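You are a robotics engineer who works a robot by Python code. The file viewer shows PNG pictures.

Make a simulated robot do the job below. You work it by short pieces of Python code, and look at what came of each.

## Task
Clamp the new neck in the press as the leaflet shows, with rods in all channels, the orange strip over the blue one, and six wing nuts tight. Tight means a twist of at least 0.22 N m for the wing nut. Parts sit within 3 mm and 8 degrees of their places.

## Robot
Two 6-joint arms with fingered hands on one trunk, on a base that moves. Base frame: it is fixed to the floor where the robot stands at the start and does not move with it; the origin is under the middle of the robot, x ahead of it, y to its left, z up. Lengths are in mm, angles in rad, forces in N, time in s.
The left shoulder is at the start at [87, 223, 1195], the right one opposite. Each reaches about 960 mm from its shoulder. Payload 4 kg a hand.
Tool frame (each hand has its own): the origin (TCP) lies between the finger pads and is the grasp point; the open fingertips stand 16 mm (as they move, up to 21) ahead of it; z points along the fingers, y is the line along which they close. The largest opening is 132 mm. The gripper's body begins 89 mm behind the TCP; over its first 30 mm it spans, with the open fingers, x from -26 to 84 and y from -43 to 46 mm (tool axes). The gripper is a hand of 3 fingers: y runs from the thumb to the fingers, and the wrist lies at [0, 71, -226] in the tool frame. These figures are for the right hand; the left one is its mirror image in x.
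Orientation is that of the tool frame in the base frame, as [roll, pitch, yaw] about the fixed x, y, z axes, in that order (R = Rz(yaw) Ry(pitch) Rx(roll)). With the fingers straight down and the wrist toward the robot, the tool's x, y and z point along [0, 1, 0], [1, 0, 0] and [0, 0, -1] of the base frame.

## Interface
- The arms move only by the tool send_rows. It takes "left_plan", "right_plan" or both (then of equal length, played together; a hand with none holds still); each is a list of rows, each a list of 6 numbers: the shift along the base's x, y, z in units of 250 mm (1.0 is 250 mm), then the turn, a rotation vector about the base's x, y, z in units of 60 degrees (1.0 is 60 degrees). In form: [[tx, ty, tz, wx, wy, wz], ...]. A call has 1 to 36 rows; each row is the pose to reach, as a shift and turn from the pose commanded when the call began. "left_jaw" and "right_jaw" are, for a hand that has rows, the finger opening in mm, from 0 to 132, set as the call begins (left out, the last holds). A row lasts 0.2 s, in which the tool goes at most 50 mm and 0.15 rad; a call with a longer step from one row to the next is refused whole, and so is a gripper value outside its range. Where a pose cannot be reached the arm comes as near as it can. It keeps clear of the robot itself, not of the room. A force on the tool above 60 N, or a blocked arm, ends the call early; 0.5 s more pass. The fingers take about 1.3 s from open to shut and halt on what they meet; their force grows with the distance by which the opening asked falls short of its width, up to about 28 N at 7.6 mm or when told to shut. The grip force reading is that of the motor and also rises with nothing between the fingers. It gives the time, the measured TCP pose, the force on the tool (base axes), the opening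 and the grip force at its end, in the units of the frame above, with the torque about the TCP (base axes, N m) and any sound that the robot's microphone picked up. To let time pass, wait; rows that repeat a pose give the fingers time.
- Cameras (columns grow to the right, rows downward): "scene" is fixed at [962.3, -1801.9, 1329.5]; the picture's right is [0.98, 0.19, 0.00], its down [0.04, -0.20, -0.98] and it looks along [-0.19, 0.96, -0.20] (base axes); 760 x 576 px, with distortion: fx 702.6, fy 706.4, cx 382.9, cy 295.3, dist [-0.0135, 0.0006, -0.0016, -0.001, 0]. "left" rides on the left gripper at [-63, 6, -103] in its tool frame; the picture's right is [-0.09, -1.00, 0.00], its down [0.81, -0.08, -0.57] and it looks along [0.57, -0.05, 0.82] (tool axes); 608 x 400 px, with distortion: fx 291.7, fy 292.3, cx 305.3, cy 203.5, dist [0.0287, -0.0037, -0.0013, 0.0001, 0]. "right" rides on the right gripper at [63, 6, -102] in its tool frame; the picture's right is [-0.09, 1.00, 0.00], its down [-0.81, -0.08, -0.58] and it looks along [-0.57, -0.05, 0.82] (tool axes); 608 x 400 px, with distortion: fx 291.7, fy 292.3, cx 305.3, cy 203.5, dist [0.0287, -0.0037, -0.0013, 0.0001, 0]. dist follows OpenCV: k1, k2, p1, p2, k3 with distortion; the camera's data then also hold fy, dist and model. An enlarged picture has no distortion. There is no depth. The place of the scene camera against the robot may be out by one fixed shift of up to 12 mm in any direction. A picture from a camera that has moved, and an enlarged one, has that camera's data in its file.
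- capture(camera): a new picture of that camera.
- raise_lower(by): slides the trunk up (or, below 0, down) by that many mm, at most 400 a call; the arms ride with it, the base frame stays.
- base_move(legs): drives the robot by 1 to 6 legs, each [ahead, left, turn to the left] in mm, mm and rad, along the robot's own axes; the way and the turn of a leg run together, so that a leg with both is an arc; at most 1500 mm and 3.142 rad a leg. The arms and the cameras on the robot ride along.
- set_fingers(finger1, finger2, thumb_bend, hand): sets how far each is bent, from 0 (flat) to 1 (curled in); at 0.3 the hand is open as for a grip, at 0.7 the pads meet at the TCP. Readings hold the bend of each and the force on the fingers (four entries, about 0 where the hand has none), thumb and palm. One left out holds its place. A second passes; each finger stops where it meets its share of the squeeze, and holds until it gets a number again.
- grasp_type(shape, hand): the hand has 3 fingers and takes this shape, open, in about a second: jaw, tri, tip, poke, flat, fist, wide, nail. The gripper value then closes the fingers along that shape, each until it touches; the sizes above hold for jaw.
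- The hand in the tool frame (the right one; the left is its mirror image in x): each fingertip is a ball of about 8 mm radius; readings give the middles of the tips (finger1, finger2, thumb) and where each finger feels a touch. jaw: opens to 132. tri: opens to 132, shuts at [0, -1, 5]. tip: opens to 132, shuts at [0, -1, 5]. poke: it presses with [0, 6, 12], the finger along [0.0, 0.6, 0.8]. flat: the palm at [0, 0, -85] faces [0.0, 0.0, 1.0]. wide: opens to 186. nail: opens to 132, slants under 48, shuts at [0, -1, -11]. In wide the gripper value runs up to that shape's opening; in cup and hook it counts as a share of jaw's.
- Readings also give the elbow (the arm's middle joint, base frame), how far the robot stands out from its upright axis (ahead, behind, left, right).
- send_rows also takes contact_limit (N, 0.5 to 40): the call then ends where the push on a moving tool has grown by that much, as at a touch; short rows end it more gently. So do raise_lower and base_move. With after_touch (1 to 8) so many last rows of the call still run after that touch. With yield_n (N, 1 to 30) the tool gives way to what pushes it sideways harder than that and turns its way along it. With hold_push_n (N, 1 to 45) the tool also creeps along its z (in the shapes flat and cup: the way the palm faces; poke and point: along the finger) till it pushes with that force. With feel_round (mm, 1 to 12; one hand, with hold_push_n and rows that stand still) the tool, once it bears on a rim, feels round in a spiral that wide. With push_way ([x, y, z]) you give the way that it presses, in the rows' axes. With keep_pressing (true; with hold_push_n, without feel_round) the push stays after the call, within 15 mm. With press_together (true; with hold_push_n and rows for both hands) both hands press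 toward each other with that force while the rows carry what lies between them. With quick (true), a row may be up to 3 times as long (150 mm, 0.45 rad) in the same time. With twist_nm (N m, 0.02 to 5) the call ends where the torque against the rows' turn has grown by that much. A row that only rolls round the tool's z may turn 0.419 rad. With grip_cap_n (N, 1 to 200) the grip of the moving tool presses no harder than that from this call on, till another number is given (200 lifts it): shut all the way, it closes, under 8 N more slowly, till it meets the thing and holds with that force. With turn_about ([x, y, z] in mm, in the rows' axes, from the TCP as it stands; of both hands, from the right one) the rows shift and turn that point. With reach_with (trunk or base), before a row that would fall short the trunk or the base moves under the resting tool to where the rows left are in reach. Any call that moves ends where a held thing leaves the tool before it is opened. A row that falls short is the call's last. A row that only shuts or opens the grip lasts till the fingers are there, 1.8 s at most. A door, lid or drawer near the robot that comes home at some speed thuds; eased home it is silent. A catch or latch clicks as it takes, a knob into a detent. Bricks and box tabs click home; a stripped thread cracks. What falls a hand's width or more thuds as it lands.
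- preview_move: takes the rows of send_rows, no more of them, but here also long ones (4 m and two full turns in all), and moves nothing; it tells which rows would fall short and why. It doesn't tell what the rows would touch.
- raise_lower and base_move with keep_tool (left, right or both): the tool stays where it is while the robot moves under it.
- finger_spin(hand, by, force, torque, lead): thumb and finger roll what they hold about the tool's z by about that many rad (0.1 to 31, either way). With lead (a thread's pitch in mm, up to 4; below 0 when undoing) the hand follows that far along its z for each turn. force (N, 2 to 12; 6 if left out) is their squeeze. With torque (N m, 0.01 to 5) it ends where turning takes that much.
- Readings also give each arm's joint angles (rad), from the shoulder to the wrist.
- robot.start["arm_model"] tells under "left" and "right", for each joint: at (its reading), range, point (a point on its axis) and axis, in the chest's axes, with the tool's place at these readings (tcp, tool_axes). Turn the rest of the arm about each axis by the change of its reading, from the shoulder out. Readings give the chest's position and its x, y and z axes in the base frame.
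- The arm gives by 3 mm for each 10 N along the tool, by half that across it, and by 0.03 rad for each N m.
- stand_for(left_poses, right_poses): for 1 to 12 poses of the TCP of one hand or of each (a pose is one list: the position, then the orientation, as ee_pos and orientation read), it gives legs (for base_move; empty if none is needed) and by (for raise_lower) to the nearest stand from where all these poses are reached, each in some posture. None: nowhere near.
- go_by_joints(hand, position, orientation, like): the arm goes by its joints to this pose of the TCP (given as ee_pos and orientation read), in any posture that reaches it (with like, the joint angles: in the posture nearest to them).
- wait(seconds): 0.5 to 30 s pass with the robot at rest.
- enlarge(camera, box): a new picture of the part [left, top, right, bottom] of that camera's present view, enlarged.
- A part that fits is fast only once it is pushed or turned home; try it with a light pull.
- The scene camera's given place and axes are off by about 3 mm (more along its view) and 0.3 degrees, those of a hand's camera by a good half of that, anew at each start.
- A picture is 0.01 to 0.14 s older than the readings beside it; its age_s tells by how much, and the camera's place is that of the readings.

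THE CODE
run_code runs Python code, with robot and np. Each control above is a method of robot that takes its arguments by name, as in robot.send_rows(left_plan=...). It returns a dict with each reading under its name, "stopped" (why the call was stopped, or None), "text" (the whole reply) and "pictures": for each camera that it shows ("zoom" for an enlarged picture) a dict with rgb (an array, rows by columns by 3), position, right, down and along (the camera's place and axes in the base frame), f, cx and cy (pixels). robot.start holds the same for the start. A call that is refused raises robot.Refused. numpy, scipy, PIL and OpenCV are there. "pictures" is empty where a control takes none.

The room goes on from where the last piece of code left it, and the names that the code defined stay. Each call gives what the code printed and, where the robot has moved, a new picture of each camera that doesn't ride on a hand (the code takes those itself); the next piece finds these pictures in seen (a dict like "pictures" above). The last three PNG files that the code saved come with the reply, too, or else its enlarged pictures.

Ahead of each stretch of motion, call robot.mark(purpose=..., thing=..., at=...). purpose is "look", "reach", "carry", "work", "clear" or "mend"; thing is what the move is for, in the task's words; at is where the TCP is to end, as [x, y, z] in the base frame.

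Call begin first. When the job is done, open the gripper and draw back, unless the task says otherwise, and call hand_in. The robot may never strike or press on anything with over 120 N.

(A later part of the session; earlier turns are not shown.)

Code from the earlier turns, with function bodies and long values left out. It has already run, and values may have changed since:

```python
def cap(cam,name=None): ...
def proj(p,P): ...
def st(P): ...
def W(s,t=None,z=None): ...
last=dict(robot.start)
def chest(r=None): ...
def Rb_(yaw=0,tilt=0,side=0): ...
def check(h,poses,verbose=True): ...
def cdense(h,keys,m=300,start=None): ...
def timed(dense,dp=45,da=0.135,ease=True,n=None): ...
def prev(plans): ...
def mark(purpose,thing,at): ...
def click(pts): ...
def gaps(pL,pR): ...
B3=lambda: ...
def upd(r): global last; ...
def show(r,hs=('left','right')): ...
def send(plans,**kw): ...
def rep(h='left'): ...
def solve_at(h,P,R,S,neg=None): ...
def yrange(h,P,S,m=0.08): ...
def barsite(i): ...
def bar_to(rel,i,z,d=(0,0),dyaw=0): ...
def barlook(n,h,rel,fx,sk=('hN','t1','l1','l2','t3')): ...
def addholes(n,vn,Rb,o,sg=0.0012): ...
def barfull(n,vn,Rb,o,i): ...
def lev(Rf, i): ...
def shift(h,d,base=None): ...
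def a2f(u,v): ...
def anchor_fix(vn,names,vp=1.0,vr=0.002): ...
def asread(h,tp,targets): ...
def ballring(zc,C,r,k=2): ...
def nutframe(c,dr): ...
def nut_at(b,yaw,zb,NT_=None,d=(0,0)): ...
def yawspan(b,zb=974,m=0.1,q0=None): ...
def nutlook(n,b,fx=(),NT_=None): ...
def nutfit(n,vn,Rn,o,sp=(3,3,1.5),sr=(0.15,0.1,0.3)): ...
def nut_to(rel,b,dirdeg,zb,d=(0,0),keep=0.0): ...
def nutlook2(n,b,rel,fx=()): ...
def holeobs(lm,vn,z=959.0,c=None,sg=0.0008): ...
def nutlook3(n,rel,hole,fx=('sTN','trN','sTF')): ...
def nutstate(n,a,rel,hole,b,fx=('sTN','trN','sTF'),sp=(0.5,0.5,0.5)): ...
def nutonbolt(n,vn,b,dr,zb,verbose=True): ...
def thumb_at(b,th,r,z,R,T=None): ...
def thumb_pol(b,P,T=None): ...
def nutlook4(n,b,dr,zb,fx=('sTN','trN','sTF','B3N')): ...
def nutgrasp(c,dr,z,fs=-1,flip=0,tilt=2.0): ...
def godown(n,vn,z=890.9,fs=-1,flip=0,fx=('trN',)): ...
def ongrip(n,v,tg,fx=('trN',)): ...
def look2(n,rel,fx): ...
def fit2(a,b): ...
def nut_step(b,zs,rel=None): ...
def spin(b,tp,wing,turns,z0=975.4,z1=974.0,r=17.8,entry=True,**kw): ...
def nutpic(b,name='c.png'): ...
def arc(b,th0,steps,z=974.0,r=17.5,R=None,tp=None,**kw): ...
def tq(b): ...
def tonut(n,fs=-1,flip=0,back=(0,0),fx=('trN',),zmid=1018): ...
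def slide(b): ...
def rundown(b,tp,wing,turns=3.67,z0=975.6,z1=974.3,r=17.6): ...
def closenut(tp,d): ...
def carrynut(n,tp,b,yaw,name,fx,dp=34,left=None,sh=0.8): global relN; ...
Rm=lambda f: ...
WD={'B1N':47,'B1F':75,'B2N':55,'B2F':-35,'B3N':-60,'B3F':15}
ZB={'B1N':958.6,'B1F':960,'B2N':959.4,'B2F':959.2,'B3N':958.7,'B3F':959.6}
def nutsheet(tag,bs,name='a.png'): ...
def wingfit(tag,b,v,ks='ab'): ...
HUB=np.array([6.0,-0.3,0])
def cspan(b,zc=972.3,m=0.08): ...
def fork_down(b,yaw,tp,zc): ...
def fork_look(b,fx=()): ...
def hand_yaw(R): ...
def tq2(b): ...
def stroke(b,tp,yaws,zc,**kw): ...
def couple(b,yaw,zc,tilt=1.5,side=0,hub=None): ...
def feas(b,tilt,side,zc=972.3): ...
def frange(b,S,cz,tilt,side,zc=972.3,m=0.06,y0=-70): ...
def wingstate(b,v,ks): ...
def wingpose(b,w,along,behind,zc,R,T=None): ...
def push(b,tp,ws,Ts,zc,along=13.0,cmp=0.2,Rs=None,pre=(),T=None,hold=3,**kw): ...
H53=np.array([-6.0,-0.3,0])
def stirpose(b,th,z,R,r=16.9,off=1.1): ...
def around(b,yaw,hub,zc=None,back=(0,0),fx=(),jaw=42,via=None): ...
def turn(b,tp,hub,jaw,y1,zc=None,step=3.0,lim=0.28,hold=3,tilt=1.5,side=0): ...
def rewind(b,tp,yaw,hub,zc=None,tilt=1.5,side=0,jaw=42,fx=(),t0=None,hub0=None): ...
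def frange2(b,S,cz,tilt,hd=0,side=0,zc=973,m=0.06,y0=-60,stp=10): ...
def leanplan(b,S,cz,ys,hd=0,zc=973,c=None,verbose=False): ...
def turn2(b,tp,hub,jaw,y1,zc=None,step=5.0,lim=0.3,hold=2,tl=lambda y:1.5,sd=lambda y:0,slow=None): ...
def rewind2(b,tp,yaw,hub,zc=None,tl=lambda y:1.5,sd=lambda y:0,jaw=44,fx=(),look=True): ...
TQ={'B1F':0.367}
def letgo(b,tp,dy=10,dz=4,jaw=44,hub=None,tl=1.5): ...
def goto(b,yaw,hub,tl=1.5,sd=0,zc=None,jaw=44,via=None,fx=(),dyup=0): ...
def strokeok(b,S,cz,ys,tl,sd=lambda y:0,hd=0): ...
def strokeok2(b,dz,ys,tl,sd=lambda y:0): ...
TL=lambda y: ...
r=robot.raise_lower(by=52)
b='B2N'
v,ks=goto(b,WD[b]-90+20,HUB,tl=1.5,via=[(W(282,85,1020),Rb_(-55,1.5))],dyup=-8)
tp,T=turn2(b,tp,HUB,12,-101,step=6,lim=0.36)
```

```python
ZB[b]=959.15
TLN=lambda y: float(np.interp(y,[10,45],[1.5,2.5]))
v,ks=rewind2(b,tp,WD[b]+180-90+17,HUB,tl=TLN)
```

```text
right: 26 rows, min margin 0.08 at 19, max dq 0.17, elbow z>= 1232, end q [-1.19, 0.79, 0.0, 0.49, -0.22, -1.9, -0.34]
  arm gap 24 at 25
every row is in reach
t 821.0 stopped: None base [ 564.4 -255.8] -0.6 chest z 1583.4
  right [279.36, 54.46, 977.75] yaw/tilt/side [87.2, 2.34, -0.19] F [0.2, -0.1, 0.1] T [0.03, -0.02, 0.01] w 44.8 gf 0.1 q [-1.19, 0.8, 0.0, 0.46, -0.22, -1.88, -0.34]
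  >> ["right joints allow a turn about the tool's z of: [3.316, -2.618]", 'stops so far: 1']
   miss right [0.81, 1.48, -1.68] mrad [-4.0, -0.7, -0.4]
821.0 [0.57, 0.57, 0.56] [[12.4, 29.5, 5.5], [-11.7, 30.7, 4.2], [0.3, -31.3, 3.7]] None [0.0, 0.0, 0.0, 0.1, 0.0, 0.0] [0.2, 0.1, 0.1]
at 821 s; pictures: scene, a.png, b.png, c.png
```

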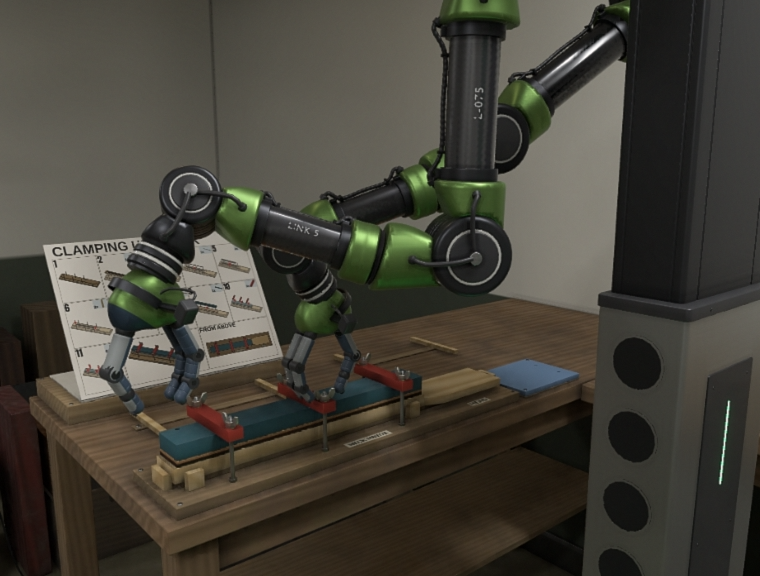

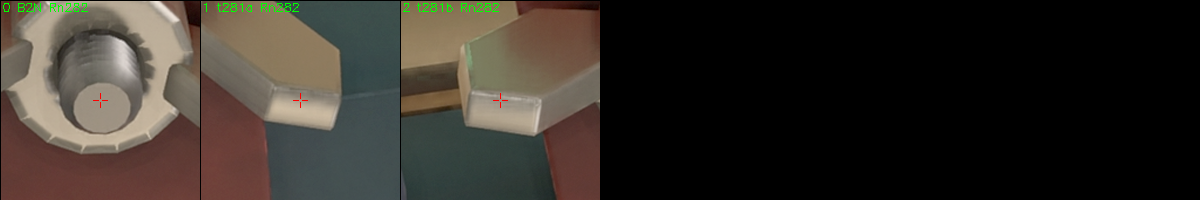

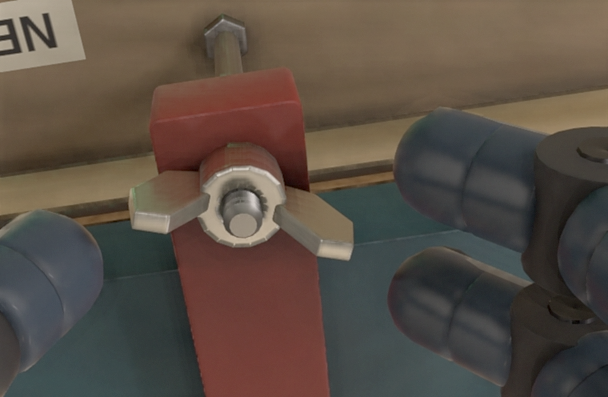

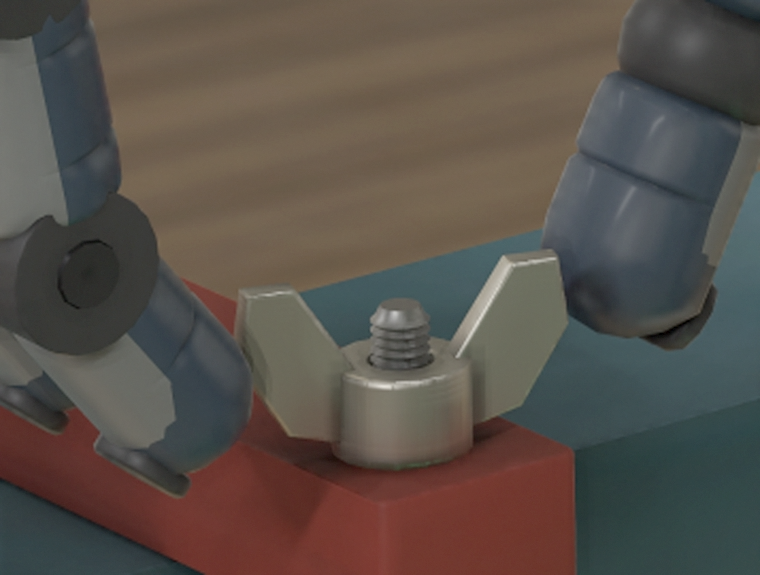

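```python
click([(102,107),(302,107),(503,113)]); tp=wingstate(b,v,ks)
tp,T=turn2(b,tp,HUB,12,-101,zc=972.4,tl=TLN,step=5.5,lim=0.36)
if last['stopped'] and 'held thing' in last['stopped']: tp,T=turn2(b,tp,HUB,None,-101,zc=972.4,tl=TLN,step=5.5,lim=0.34)
```

```text
B2N wings -18.8 base 959.25 res [0.2, -0.2, -0.3, -0.3, 0.0, 0.5] tcp [279.41, 53.81, 977.68] hub in tool [5.8, -0.1, 0.0]
   finger1 along wing 26.8 behind it 14.6 h 14.2 
   finger2 along wing 34.6 behind it -8.3 h 15.4 
   thumb along wing 28.3 behind it 13.8 h 13.5 twist if alone -0.004
t 822.0 stopped: None base [ 564.4 -255.8] -0.6 chest z 1583.4
  right [279.41, 54.85, 978.24] yaw/tilt/side [87.29, 2.54, 0.09] F [1.3, 0.5, 0.3] T [-0.01, 0.0, 0.01] w 15.5 gf 18.2 q [-1.19, 0.79, 0.0, 0.47, -0.22, -1.88, -0.34]
  >> ["right joints allow a turn about the tool's z of: [3.316, -2.618]", 'stops so far: 1']
   miss right [0.06, 0.19, 1.47] mrad [1.1, 0.6, 1.6]
822.0 [0.67, 0.68, 0.66] [[12.1, 13.0, 3.2], [-12.4, 12.5, 3.7], [-0.1, -12.1, 1.8]] [[5.1, 10.9, 3.6], None, [7.5, -9.4, 2.8]] [0.7, 0.0, 0.1, 0.1, 1.6, 0.1] [0.4, 1.3, 0.3]
  right: 36 rows, min margin 0.09 at 6, max dq 0.13, elbow z>= 1235, end q [-1.14, 0.28, 0.0, 1.32, 0.19, -0.95, 2.84]
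t 829.5 stopped: None base [ 564.4 -255.8] -0.6 chest z 1584.5
  right [277.44, 42.71, 977.36] yaw/tilt/side [-100.77, 1.6, -0.03] F [2.1, 0.9, 0.6] T [0.01, -0.03, 0.07] w 12.0 gf 0.5 q [-1.14, 0.29, 0.0, 1.31, 0.18, -0.95, 2.84]
  >> ["right joints allow a turn about the tool's z of: [0.0, -2.269]", 'stops so far: 1']
   miss right [-0.83, -0.21, -0.88] mrad [1.7, -1.4, 2.3]
829.5 [0.66, 0.67, 0.66] [[11.9, 14.4, 4.8], [-12.2, 13.1, 4.9], [-0.1, -14.6, 3.9]] [[4.9, 12.4, 5.4], None, [7.5, -13.9, 3.5]] [2.9, 0.1, 0.0, 0.0, 1.4, 0.0] [0.6, 2.2, 0.6]
   twist about bolt 0.079 yaw -100.8 touch radii [11.8, None, 14.7] pad forces 2.9 1.4 net [2.1, 0.9, 0.6] []
   all pads [2.9, 0.1, 0.0, 0.0, 1.4, 0.0]
at 829 s; pictures: scene, b.png, c.png
```

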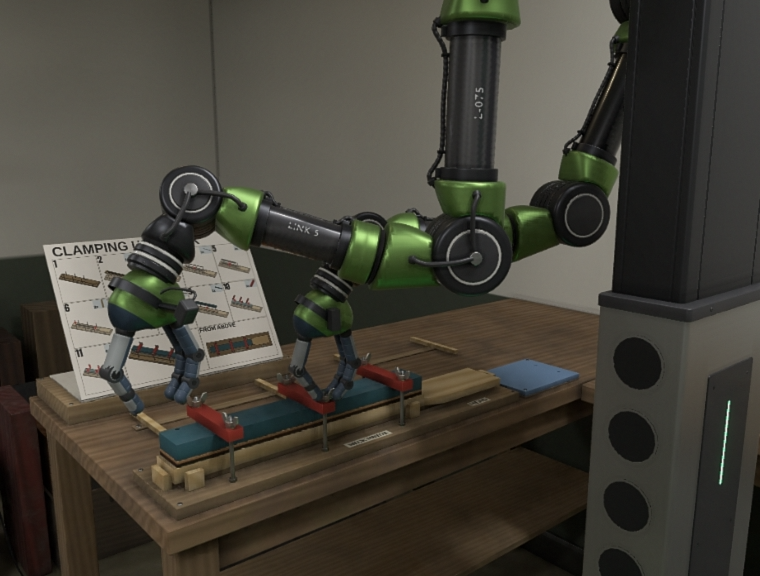

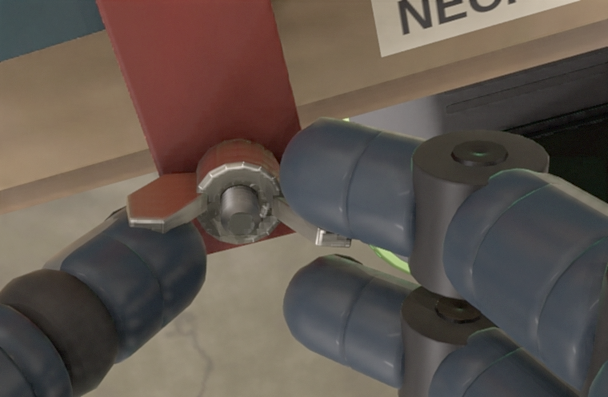

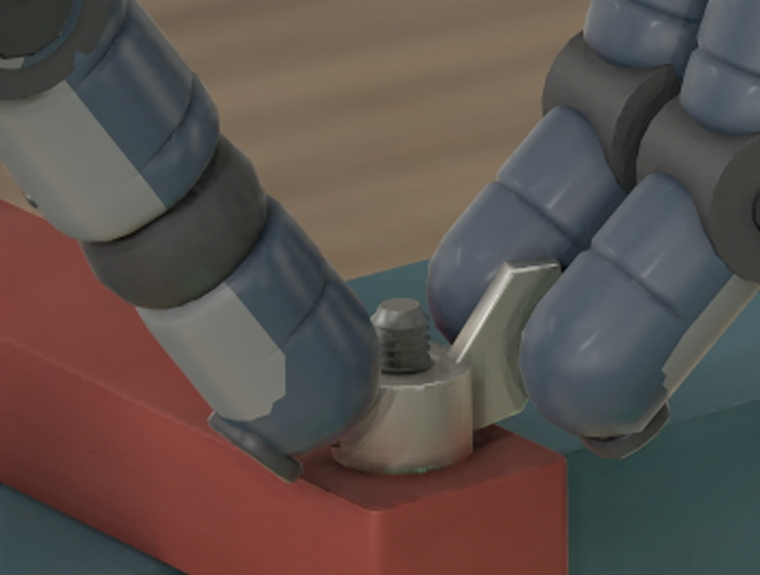

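```python
ZB[b]=958.7
v,ks=rewind2(b,tp,WD[b]+180-90+17,HUB,tl=TLN)
```

```text
right: 26 rows, min margin 0.11 at 19, max dq 0.18, elbow z>= 1237, end q [-1.19, 0.82, 0.0, 0.42, -0.21, -1.85, -0.33]
  arm gap 27 at 25
every row is in reach
t 835.2 stopped: None base [ 564.4 -255.8] -0.6 chest z 1582.6
  right [278.67, 53.83, 977.21] yaw/tilt/side [87.19, 2.59, 0.15] F [0.2, -0.5, 0.3] T [0.0, 0.0, -0.01] w 44.4 gf 0.0 q [-1.19, 0.8, 0.0, 0.46, -0.22, -1.87, -0.33]
  >> ["right joints allow a turn about the tool's z of: [3.316, -2.618]", 'stops so far: 1']
   miss right [0.11, -0.81, -1.17] mrad [3.1, -0.4, -0.8]
835.2 [0.57, 0.57, 0.56] [[12.3, 29.6, 4.9], [-12.3, 29.8, 4.9], [0.5, -31.7, 4.2]] None [0.0, 0.1, 0.1, 0.1, 0.0, 0.1] [0.5, -0.2, 0.3]
at 835 s; pictures: scene, a.png, b.png, c.png
```

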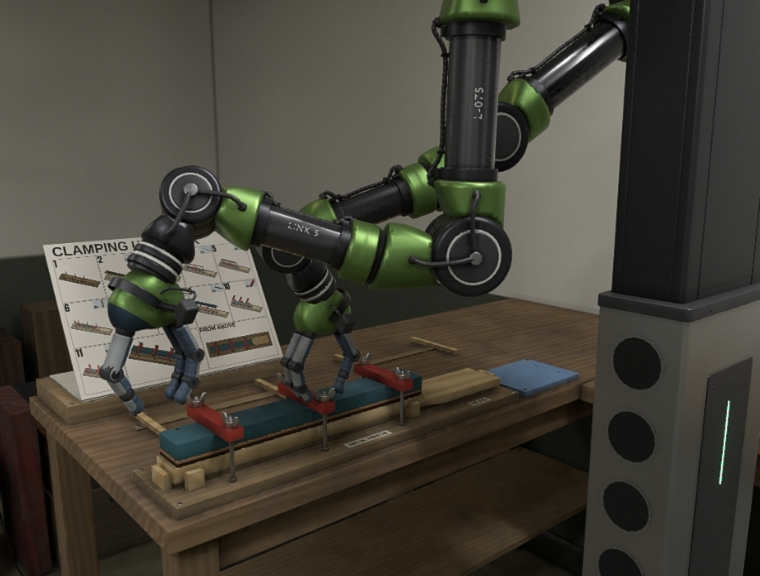

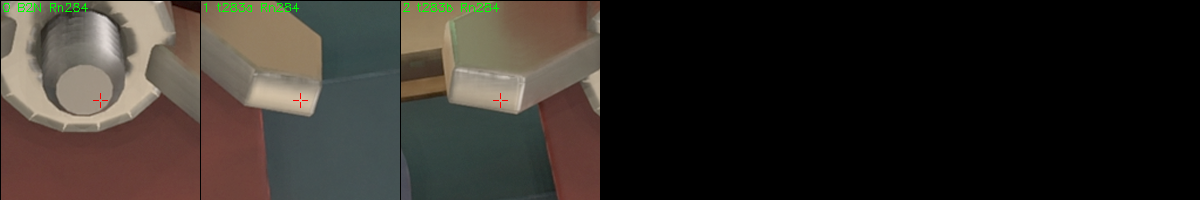

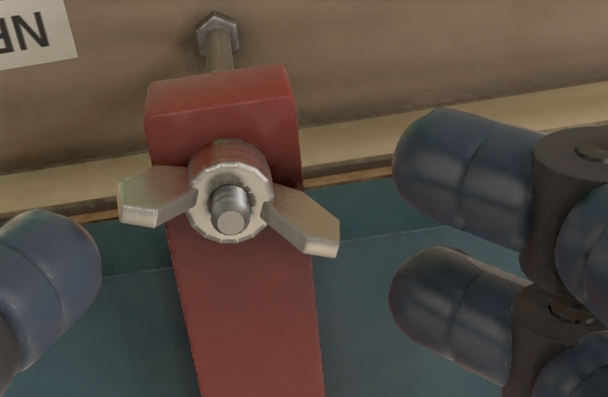

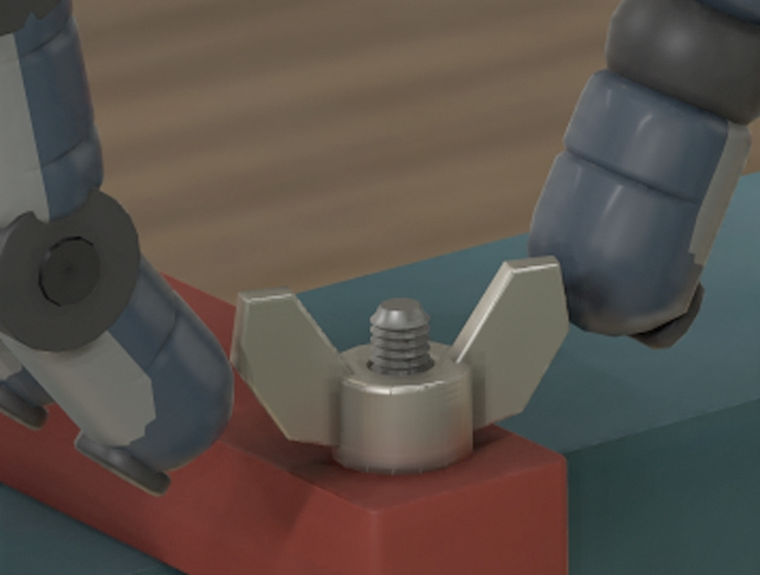

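```python
click([(85,90),(284,93),(487,91)]); tp=wingstate(b,v,ks)
tp,T=turn2(b,tp,HUB,12,-70,zc=972.0,tl=TLN,step=4.6,lim=0.31)
if last['stopped'] and 'held thing' in last['stopped']: tp,T=turn2(b,tp,HUB,None,-70,zc=972.0,tl=TLN,step=4.6,lim=0.25)
```

```text
B2N wings -20.2 base 958.74 res [0.3, -0.1, -0.3, -0.2, 0.2, 0.4] tcp [277.74, 54.35, 977.81] hub in tool [6.3, -1.8, -0.1]
   finger1 along wing 28.3 behind it 15.2 h 15.5 
   finger2 along wing 35.9 behind it -8.2 h 15.6 
   thumb along wing 26.6 behind it 14.4 h 13.4 twist if alone -0.016
t 836.3 stopped: None base [ 564.4 -255.8] -0.6 chest z 1582.6
  right [280.25, 55.14, 976.95] yaw/tilt/side [87.0, 2.39, 0.09] F [0.3, 1.0, 0.6] T [0.05, 0.04, 0.02] w 16.2 gf 11.0 q [-1.19, 0.8, 0.0, 0.46, -0.22, -1.87, -0.33]
  >> ["right joints allow a turn about the tool's z of: [3.316, -2.618]", 'stops so far: 1']
   miss right [-0.09, 1.65, 1.24] mrad [2.2, -1.3, -3.5]
836.3 [0.69, 0.7, 0.67] [[11.7, 11.4, 3.0], [-12.9, 9.8, 1.8], [0.3, -9.4, -0.3]] [[5.4, 9.8, 3.4], None, [7.4, -8.5, 1.5]] [1.6, 0.0, 0.1, 0.0, 2.5, 0.1] [-0.6, 0.8, 0.6]
  right: 36 rows, min margin 0.11 at 8, max dq 0.08, elbow z>= 1241, end q [-1.07, 0.33, 0.0, 1.25, 0.54, -1.15, 2.18]
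t 844.4 stopped: None base [ 564.4 -255.8] -0.6 chest z 1583.9
  right [282.49, 43.09, 976.25] yaw/tilt/side [-69.96, 1.54, -0.04] F [-4.6, 2.3, 0.6] T [-0.0, 0.05, 0.2] w 11.6 gf 0.1 q [-1.08, 0.33, 0.0, 1.26, 0.53, -1.15, 2.18]
  >> ["right joints allow a turn about the tool's z of: [0.524, -1.92]", 'stops so far: 1']
   miss right [0.19, -0.47, -0.69] mrad [3.0, -1.6, 4.7]
844.4 [0.68, 0.67, 0.67] [[12.5, 11.8, 3.8], [-11.8, 14.0, 5.1], [0.2, -15.7, 4.8]] [[5.5, 11.2, 4.3], None, [7.0, -15.7, 3.1]] [8.6, 0.1, 0.0, 0.0, 5.2, 0.0] [-4.7, -2.2, 0.6]
   twist about bolt 0.185 yaw -70.0 touch radii [12.7, None, 14.3] pad forces 8.6 5.2 net [-4.6, 2.3, 0.6] []
   all pads [8.6, 0.1, 0.0, 0.0, 5.2, 0.0]
at 844 s; pictures: scene, b.png, c.png
```

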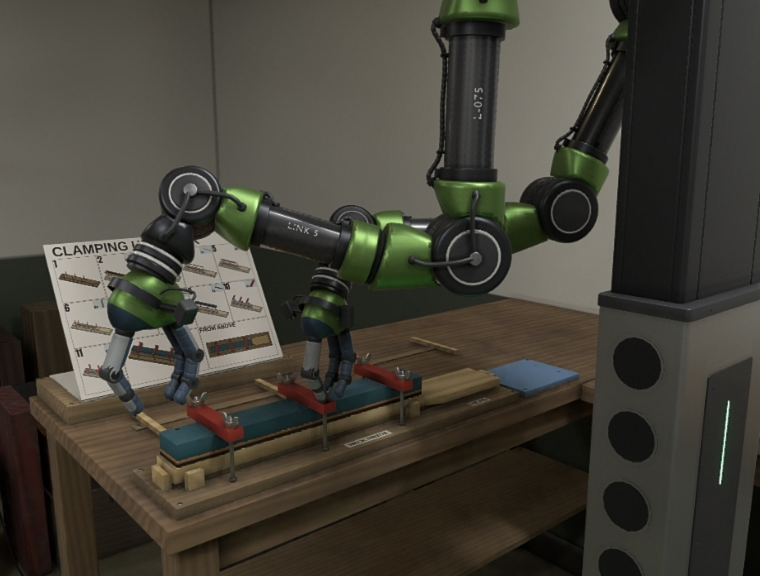

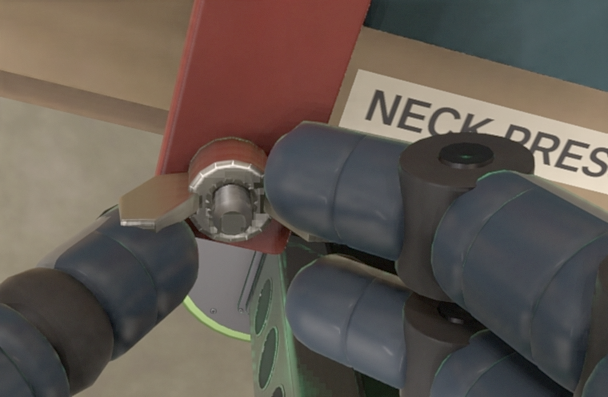

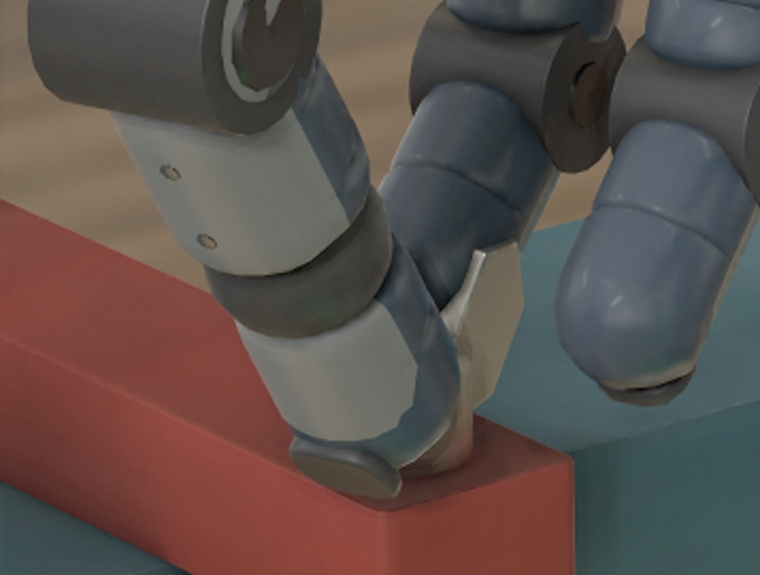

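```python
tp2=(tp[0]+B3()@np.array([-0.6,0.3,0]),tp[1])
tp,T=turn2(b,tp,HUB,None,-103,zc=972.0,tl=TLN,step=3,lim=0.24)
```

```text
right: 14 rows, min margin 0.11 at 11, max dq 0.07, elbow z>= 1235, end q [-1.15, 0.28, 0.0, 1.32, 0.15, -0.94, 2.89]
t 847.3 stopped: None base [ 564.4 -255.8] -0.6 chest z 1583.4
  right [278.92, 42.3, 976.88] yaw/tilt/side [-102.81, 1.55, 0.26] F [-2.7, 0.4, 0.1] T [-0.02, 0.02, 0.26] w 11.7 gf 1.0 q [-1.14, 0.28, 0.0, 1.32, 0.16, -0.94, 2.88]
  >> ["right joints allow a turn about the tool's z of: [0.0, -2.269]", 'stops so far: 1']
   miss right [-0.17, -0.48, 0.62] mrad [-5.1, 0.9, 3.1]
847.3 [0.68, 0.67, 0.67] [[12.5, 11.8, 3.8], [-11.8, 14.0, 5.1], [0.2, -15.7, 4.8]] [[6.2, 13.2, 2.7], None, [5.7, -15.9, 3.3]] [8.6, 0.1, 0.1, 0.0, 8.1, 0.0] [-2.0, -1.8, 0.1]
   twist about bolt 0.245 yaw -102.8 touch radii [14.2, None, 14.8] pad forces 8.6 8.1 net [-2.7, 0.4, 0.1] []
   all pads [8.6, 0.1, 0.1, 0.0, 8.1, 0.0]
at 847 s; pictures: scene, b.png, c.png
```

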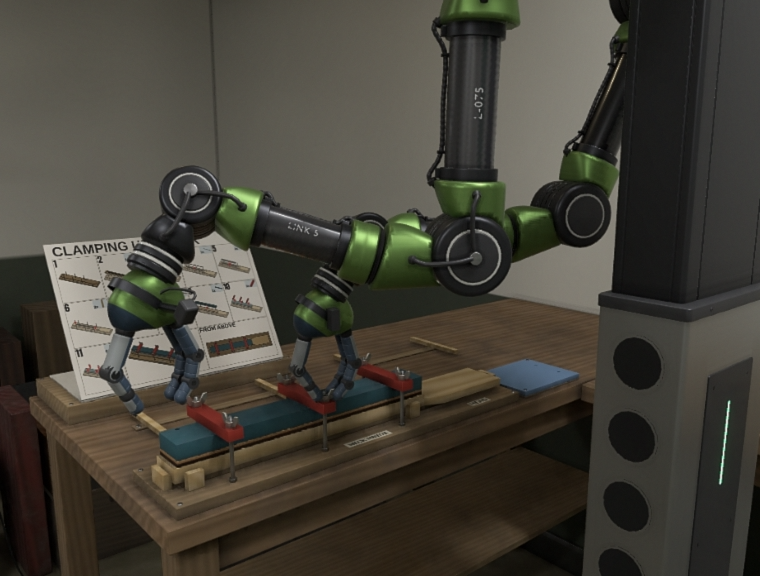

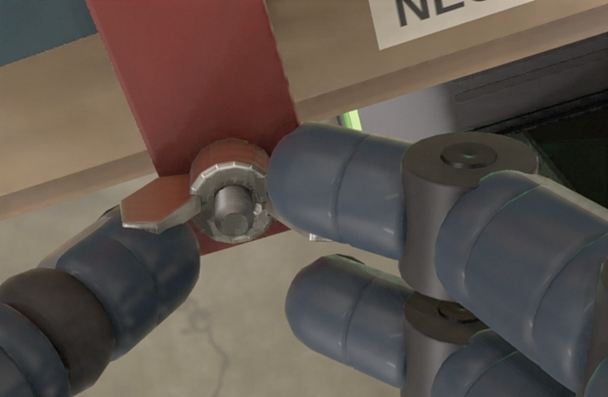

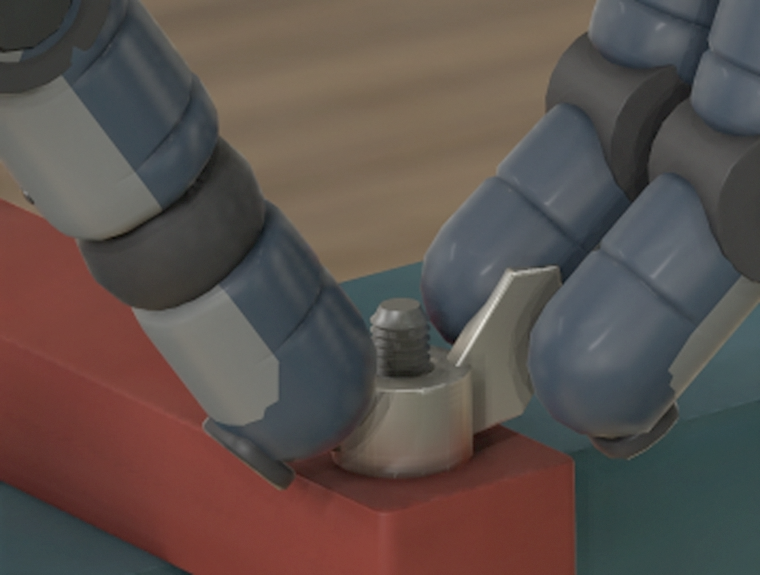

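```python
TQ[b]=T; WD[b]=-17.0; ZB[b]=958.2
def refpics():
    out={}; c=cap('scene')
    for k,P in {'heel':W(45,70,935),'b1':W(150,70,935),'b2':W(225,70,935),'b3':W(380,70,935),'end':W(490,70,935)}.items():
        u,v_=proj(c,P); box=[int(u)-25,int(v_)-22,int(u)+25,int(v_)+16]
        out[k]=(box,robot.enlarge(camera='scene',box=box)['pictures']['zoom']['rgb'].copy())
    return out
REF0=refpics()
from PIL import Image
Image.fromarray(np.vstack([np.hstack([REF0[k][1][::2,::2] for k in ('heel','b1','b2')]),np.hstack([REF0[k][1][::2,::2] for k in ('b3','end','end')])])).save('a.png')
print({k:(v_[0],v_[1].shape) for k,v_ in REF0.items()})
```

```text
{'heel': ([148, 428, 198, 466], (575, 760, 3)), 'b1': ([217, 408, 267, 446], (575, 760, 3)), 'b2': ([261, 395, 311, 433], (575, 760, 3)), 'b3': ([341, 373, 391, 411], (575, 760, 3)), 'end': ([389, 359, 439, 397], (575, 760, 3))}
at 847 s; pictures: a.png
```

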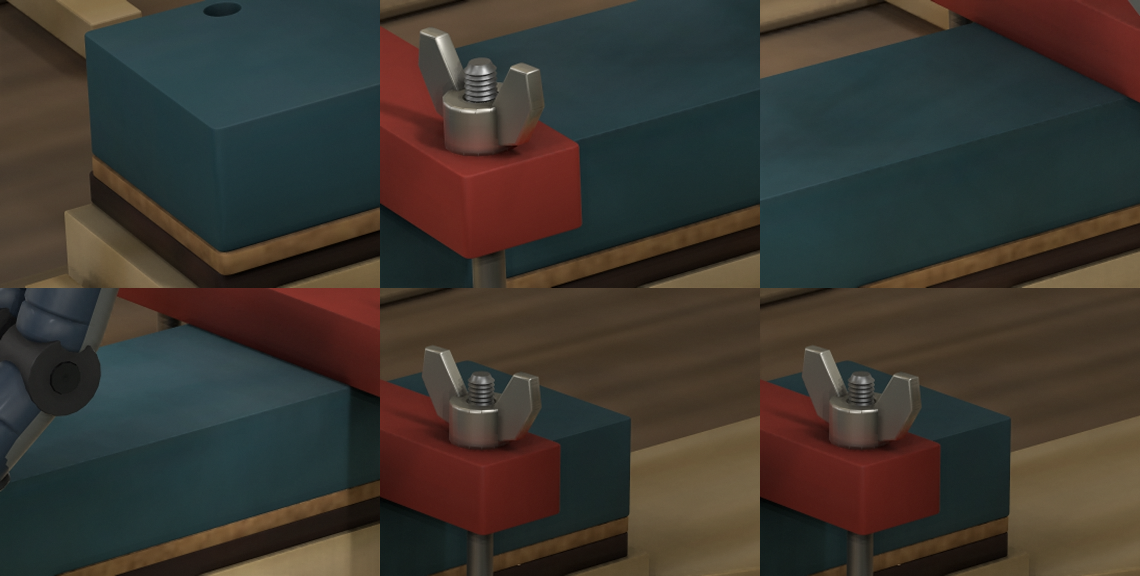

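```python
def hop(b0,tp,b,yaw,hub,tl=1.5,sd=0,zc=None,jaw=44,fx=(),hub0=None,mid=None):
    "let go of nut b0 (true pose tp), lift, and come down open round nut b"
    y0=hand_yaw(tp[1]); z0=st(tp[0])[2]-4.3; h0=HUB if hub0 is None else hub0
    T=asread('right',tp,[couple(b0,y0+dy,z0+dz,1.5,hub=h0) for dy,dz in ((5,0),(9,1.5))])
    zc=zc or ZB[b]+14.6+0.12*(tl-1.5); tgt=couple(b,yaw,zc,tl,sd,hub=hub); y1=y0+9
    k=[couple(b0,y1+0.1*(yaw-y1),z0+24,1.5,hub=h0)]+(mid or [])+[couple(b,y1+0.85*(yaw-y1),zc+22,tl,sd,hub=hub),tgt]
    pr=T+timed(cdense('right',k,start=T[-1]),dp=30); m,_=check('right',pr); g=gaps([],pr); print([st(x[0]).round().tolist() for x in pr])
    assert g>12 and m>0.03 and prev({'right':pr})
    mark('reach','wing nuts',tgt[0]); send({'right':pr},right_jaw=jaw); rep('right'); return fork_look(b,fx)
WD['B2F']=-30.0
v,ks=hop('B2N',tp,'B2F',-30-90+49,H53); b='B2F'
```

```text
right: 10 rows, min margin 0.24 at 0, max dq 0.14, elbow z>= 1235, end q [-0.9, 0.56, 0.0, 0.88, 0.62, -1.12, 1.95]
  arm gap 59 at 0
[[279.0, 42.0, 977.0], [280.0, 42.0, 978.0], [280.0, 42.0, 994.0], [279.0, 58.0, 1000.0], [279.0, 83.0, 1000.0], [278.0, 109.0, 1000.0], [278.0, 134.0, 1000.0], [278.0, 157.0, 1000.0], [278.0, 158.0, 985.0], [277.0, 158.0, 978.0]]
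every row is in reach
t 850.4 stopped: None base [ 564.4 -255.8] -0.6 chest z 1583.4
  right [277.01, 157.2, 976.99] yaw/tilt/side [-71.5, 1.4, -0.0] F [0.7, 0.2, 0.5] T [0.0, 0.0, -0.03] w 44.4 gf 0.1 q [-0.91, 0.55, 0.0, 0.89, 0.62, -1.12, 1.96]
  >> ["right joints allow a turn about the tool's z of: [0.698, -0.698]", 'stops so far: 1']
   miss right [-0.42, -0.51, -0.51] mrad [-0.5, 1.8, -8.8]
850.4 [0.56, 0.57, 0.57] [[12.0, 29.7, 5.0], [-12.7, 29.6, 4.4], [-0.8, -30.2, 3.5]] None [0.0, 0.0, 0.0, 0.1, 0.0, 0.0] [0.3, 0.7, 0.5]
at 850 s; pictures: scene, a.png, b.png, c.png
```

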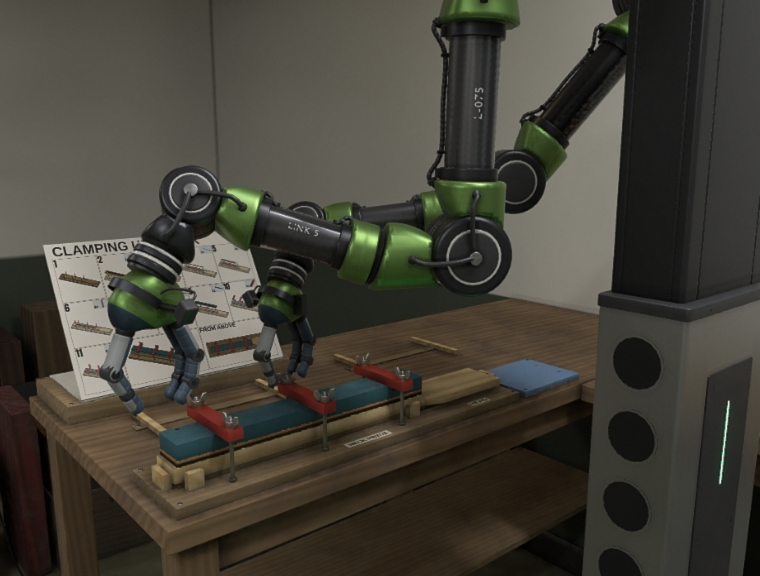

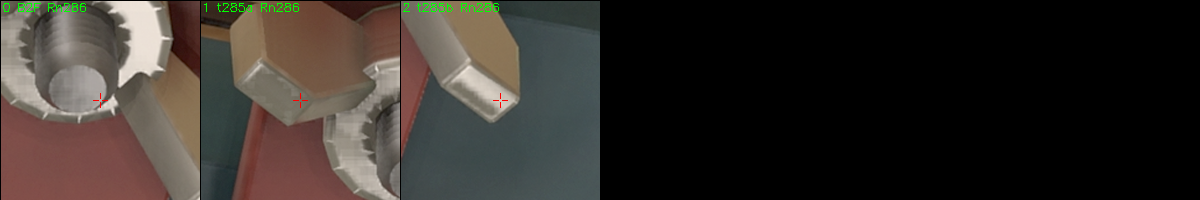

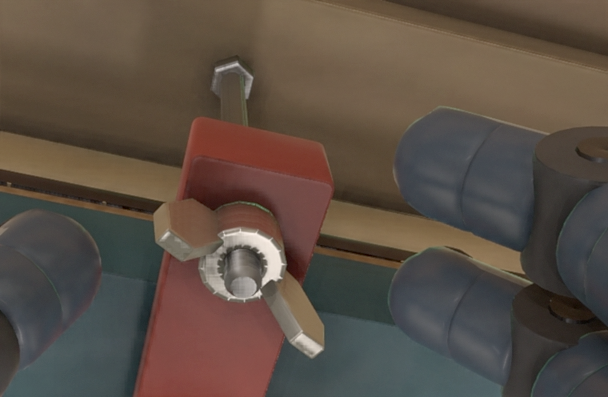

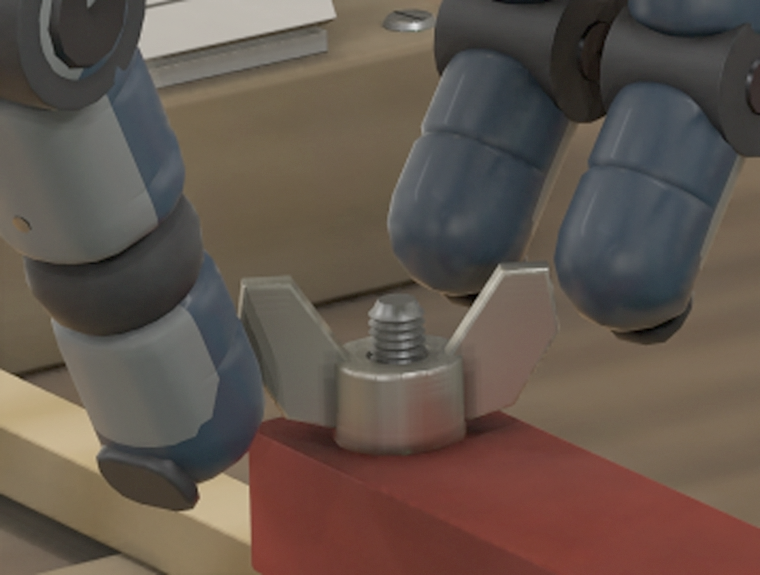

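```python
click([(77,88),(275,92),(480,91)]); tp=wingstate(b,v,ks)
tp,T=turn2(b,tp,H53,6,-113,step=3,lim=0.32)
```

```text
B2F wings -29.3 base 958.72 res [0.2, -0.0, -0.1, -0.4, 0.2, 0.6] tcp [278.71, 156.83, 977.19] hub in tool [-4.8, -1.1, -0.0]
   finger1 along wing 8.3 behind it 34.1 h 14.2 
   finger2 along wing 26.5 behind it 17.5 h 14.8 
   thumb along wing 22.4 behind it 18.9 h 14.2 twist if alone -0.002
t 851.4 stopped: None base [ 564.4 -255.8] -0.6 chest z 1583.4
  right [275.02, 154.9, 975.98] yaw/tilt/side [-71.18, 1.45, 0.17] F [-3.8, -3.6, -0.5] T [0.01, -0.02, 0.19] w 15.8 gf 27.5 q [-0.91, 0.56, 0.0, 0.88, 0.62, -1.12, 1.96]
  >> ["right joints allow a turn about the tool's z of: [0.698, -0.698]", 'stops so far: 1']
   miss right [-0.76, -3.2, -0.32] mrad [-3.5, -1.3, 5.5]
851.4 [0.73, 0.66, 0.66] [[12.4, 4.3, -0.2], [-11.5, 14.8, 4.0], [-0.1, -9.7, 1.1]] [None, [-13.7, 9.8, 4.6], [2.8, -5.3, 0.6]] [0.0, 7.9, 0.0, 0.1, 12.4, 0.1] [0.5, -5.2, -0.5]
  right: 16 rows, min margin 0.14 at 13, max dq 0.08, elbow z>= 1263, end q [-0.97, 0.45, 0.0, 1.06, 0.17, -0.85, 2.87]
t 854.8 stopped: None base [ 564.4 -255.8] -0.6 chest z 1583.4
  right [279.84, 158.87, 976.42] yaw/tilt/side [-112.78, 1.61, -0.25] F [-2.4, -1.9, -0.7] T [0.05, 0.03, 0.26] w 10.4 gf 16.2 q [-0.97, 0.45, 0.0, 1.06, 0.16, -0.86, 2.87]
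  >> ["right joints allow a turn about the tool's z of: [0.0, -1.396]", 'stops so far: 1']
   miss right [0.57, 4.27, 0.44] mrad [5.7, -5.3, -0.8]
854.8 [0.74, 0.67, 0.67] [[12.1, 1.5, -1.3], [-12.3, 14.6, 5.4], [0.7, -10.6, 3.5]] [[7.8, -4.9, -1.2], [-14.5, 9.5, 5.6], [3.2, -6.7, 3.4]] [1.5, 10.0, 0.0, 0.0, 14.7, 0.1] [0.0, -3.1, -0.7]
   twist about bolt 0.276 yaw -112.8 touch radii [16.0, 10.9, 13.1] pad forces 1.5 14.7 net [-2.4, -1.9, -0.7] []
   all pads [1.5, 10.0, 0.0, 0.0, 14.7, 0.1]
at 855 s; pictures: scene, b.png, c.png
```

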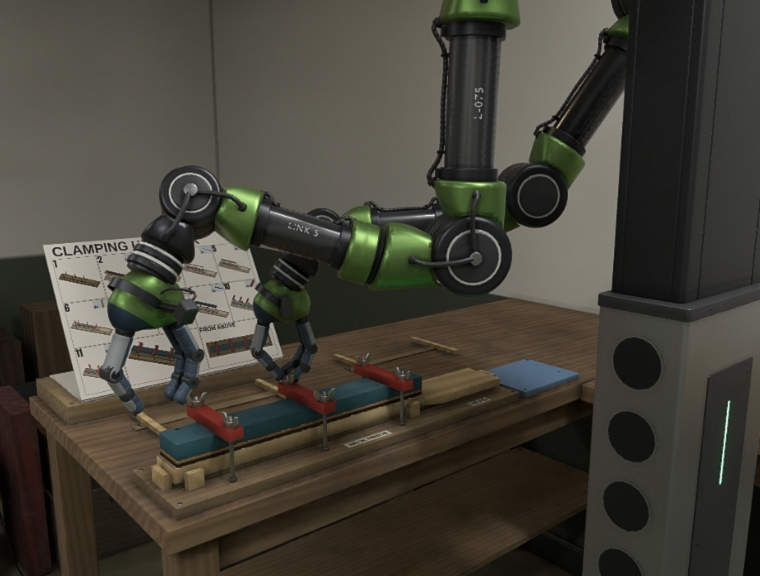

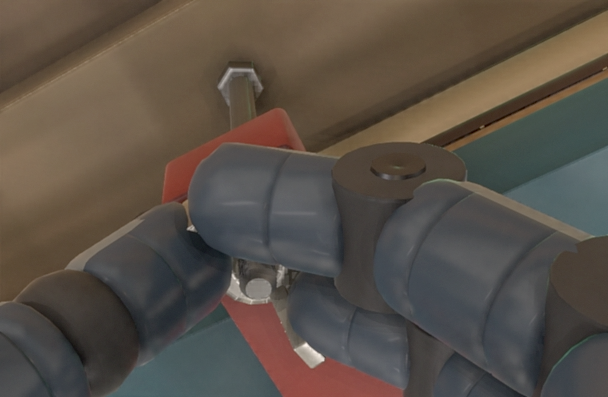

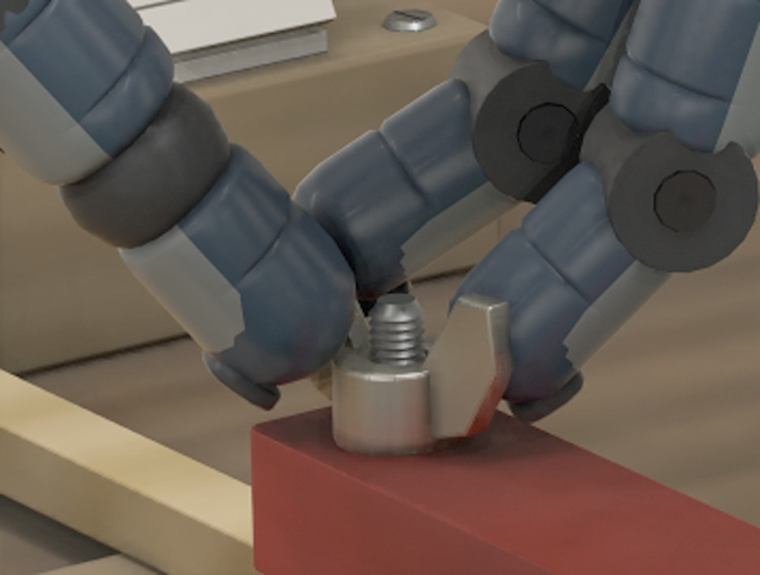

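```python
import cv2
TQ[b]=T
def edgeshift(A,B,box):
    x0,y0,x1,y1=box; out=[]
    a=cv2.GaussianBlur(A.astype(np.float32),(0,0),1.5)[y0:y1,x0:x1]; bb=cv2.GaussianBlur(B.astype(np.float32),(0,0),1.5)[y0:y1,x0:x1]
    gy=np.gradient((a+bb)/2,axis=0); 
    M=np.stack([gy.ravel()]+[(a*np.eye(3)[i]).ravel() for i in range(3)]+[(np.ones_like(a)*np.eye(3)[i]).ravel() for i in range(3)],1)
    x=np.linalg.lstsq(M,(a-bb).ravel(),rcond=None)[0]; return x[0]
BOX={'heel':[('caul/cork',(460,440,750,540)),('caul top far',(200,10,420,80)),('table strip',(0,0,150,120))],
     'b1':[('caul/cork',(420,400,750,560)),('bar',(20,420,380,530)),('caul far',(300,0,700,110))],
     'b2':[('caul/cork',(330,440,740,570)),('caul far',(20,30,400,160))],
     'b3':[('caul/cork',(250,370,650,560))],
     'end':[('caul/cork',(370,440,490,520)),('caul top',(360,200,490,280))]}
def sink(Ra,Rb):
    for k in BOX: print(k,[(n,round(float(edgeshift(Ra[k][1],Rb[k][1],bx))/9.7,3)) for n,bx in BOX[k]])
def refpics2():
    return {k:(REF0[k][0],robot.enlarge(camera='scene',box=REF0[k][0])['pictures']['zoom']['rgb'].copy()) for k in REF0}
REF1=refpics2(); sink(REF0,REF1); print('repeat'); sink(REF1,refpics2())
Image.fromarray(np.vstack([np.hstack([REF1[k][1][::2,::2] for k in ('heel','b1','b2')]),np.hstack([REF1[k][1][::2,::2] for k in ('b3','end','end')])])).save('a.png')
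```

```text
heel [('caul/cork', -0.017), ('caul top far', 0.015), ('table strip', -0.0)]
b1 [('caul/cork', -0.005), ('bar', -0.024), ('caul far', 0.037)]
b2 [('caul/cork', -0.034), ('caul far', -0.012)]
b3 [('caul/cork', -0.022)]
end [('caul/cork', 0.043), ('caul top', -0.016)]
repeat
heel [('caul/cork', 0.0), ('caul top far', -0.0), ('table strip', 0.0)]
b1 [('caul/cork', 0.0), ('bar', -0.0), ('caul far', 0.001)]
b2 [('caul/cork', -0.0), ('caul far', -0.0)]
b3 [('caul/cork', -0.0)]
end [('caul/cork', -0.0), ('caul top', -0.0)]
at 855 s; pictures: a.png
```

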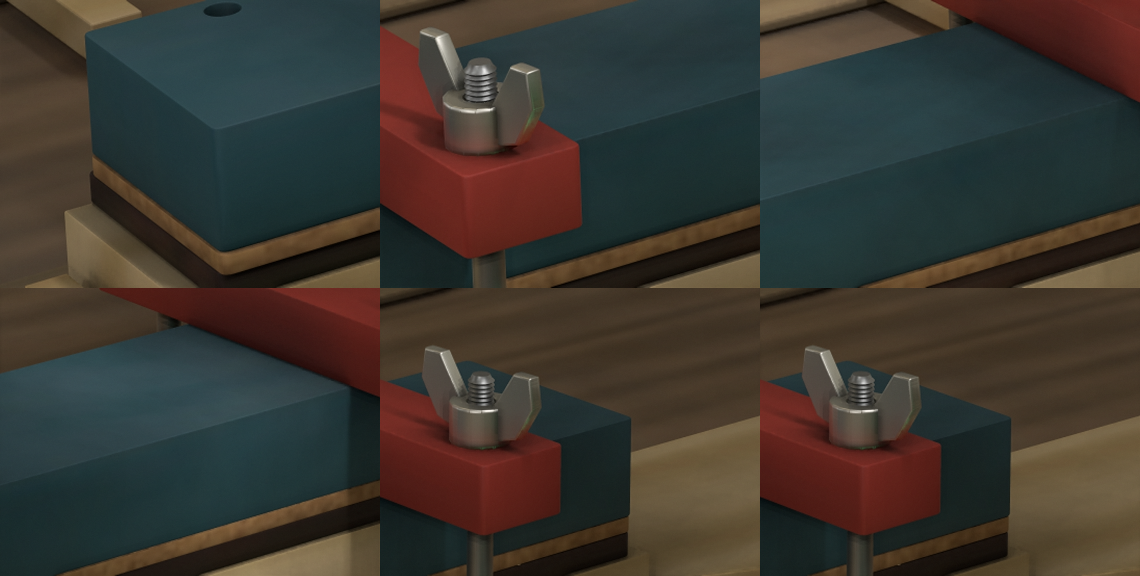

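```python
b='B2F'; WD[b]=-74.0; ZB[b]=958.5
tp=couple(b,-112.8,972.3,hub=H53)
TL=lambda y: float(np.interp(y,[-5,45],[1.5,6.2]))
tp=rewind2(b,tp,-35,HUB*0.3,tl=TL,look=False)
r=robot.raise_lower(by=-52,keep_tool='right'); upd(r); show(r); cp,ca=chest(); rep('right')
v,ks=fork_look(b)
```

```text
right: 12 rows, min margin 0.19 at 0, max dq 0.19, elbow z>= 1265, end q [-0.89, 0.74, 0.0, 0.57, 0.68, -1.41, 1.34]
  arm gap 124 at 0
every row is in reach
t 857.7 stopped: None base [ 564.4 -255.8] -0.6 chest z 1583.4
  right [279.19, 149.93, 976.78] yaw/tilt/side [-35.5, 1.41, -0.57] F [-0.7, -0.1, -0.3] T [0.01, -0.0, 0.0] w 44.4 gf 0.0 q [-0.89, 0.71, 0.0, 0.62, 0.68, -1.41, 1.36]
  >> ["right joints allow a turn about the tool's z of: [1.396, -0.175]", 'stops so far: 1']
   miss right [0.38, -2.43, -0.43] mrad [0.4, 6.6, -9.0]
857.7 [0.57, 0.57, 0.57] [[12.4, 30.3, 4.5], [-11.2, 29.9, 6.2], [0.4, -31.2, 3.8]] None [0.1, 0.0, 0.0, 0.0, 0.0, 0.1] [-0.3, -0.6, -0.3]
t 859.0 stopped: None base [ 564.4 -255.8] -0.6 chest z 1532.8
  left [-0.55, 3.17, 990.75] yaw/tilt/side [-82.55, 1.59, 0.14] F [0.1, 1.0, -0.4] T [0.01, -0.01, -0.03] w 36.3 gf 0.1 q [0.99, -0.12, 0.0, 1.99, -0.43, -1.35, -2.44]
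  right [279.43, 150.91, 977.43] yaw/tilt/side [-35.54, 1.42, -0.53] F [-0.3, 1.0, -0.1] T [-0.03, 0.0, 0.0] w 44.4 gf 0.1 q [-0.89, 0.65, 0.0, 0.89, 0.67, -1.57, 1.49]
  >> ['stops so far: 1']
859.0 [0.57, 0.57, 0.57] [[12.4, 30.3, 4.5], [-11.2, 29.9, 6.2], [0.4, -31.2, 3.8]] None [0.0, 0.0, 0.1, 0.0, 0.0, 0.0] [-1.0, 0.4, -0.1]
at 859 s; pictures: scene, a.png, b.png, c.png
```

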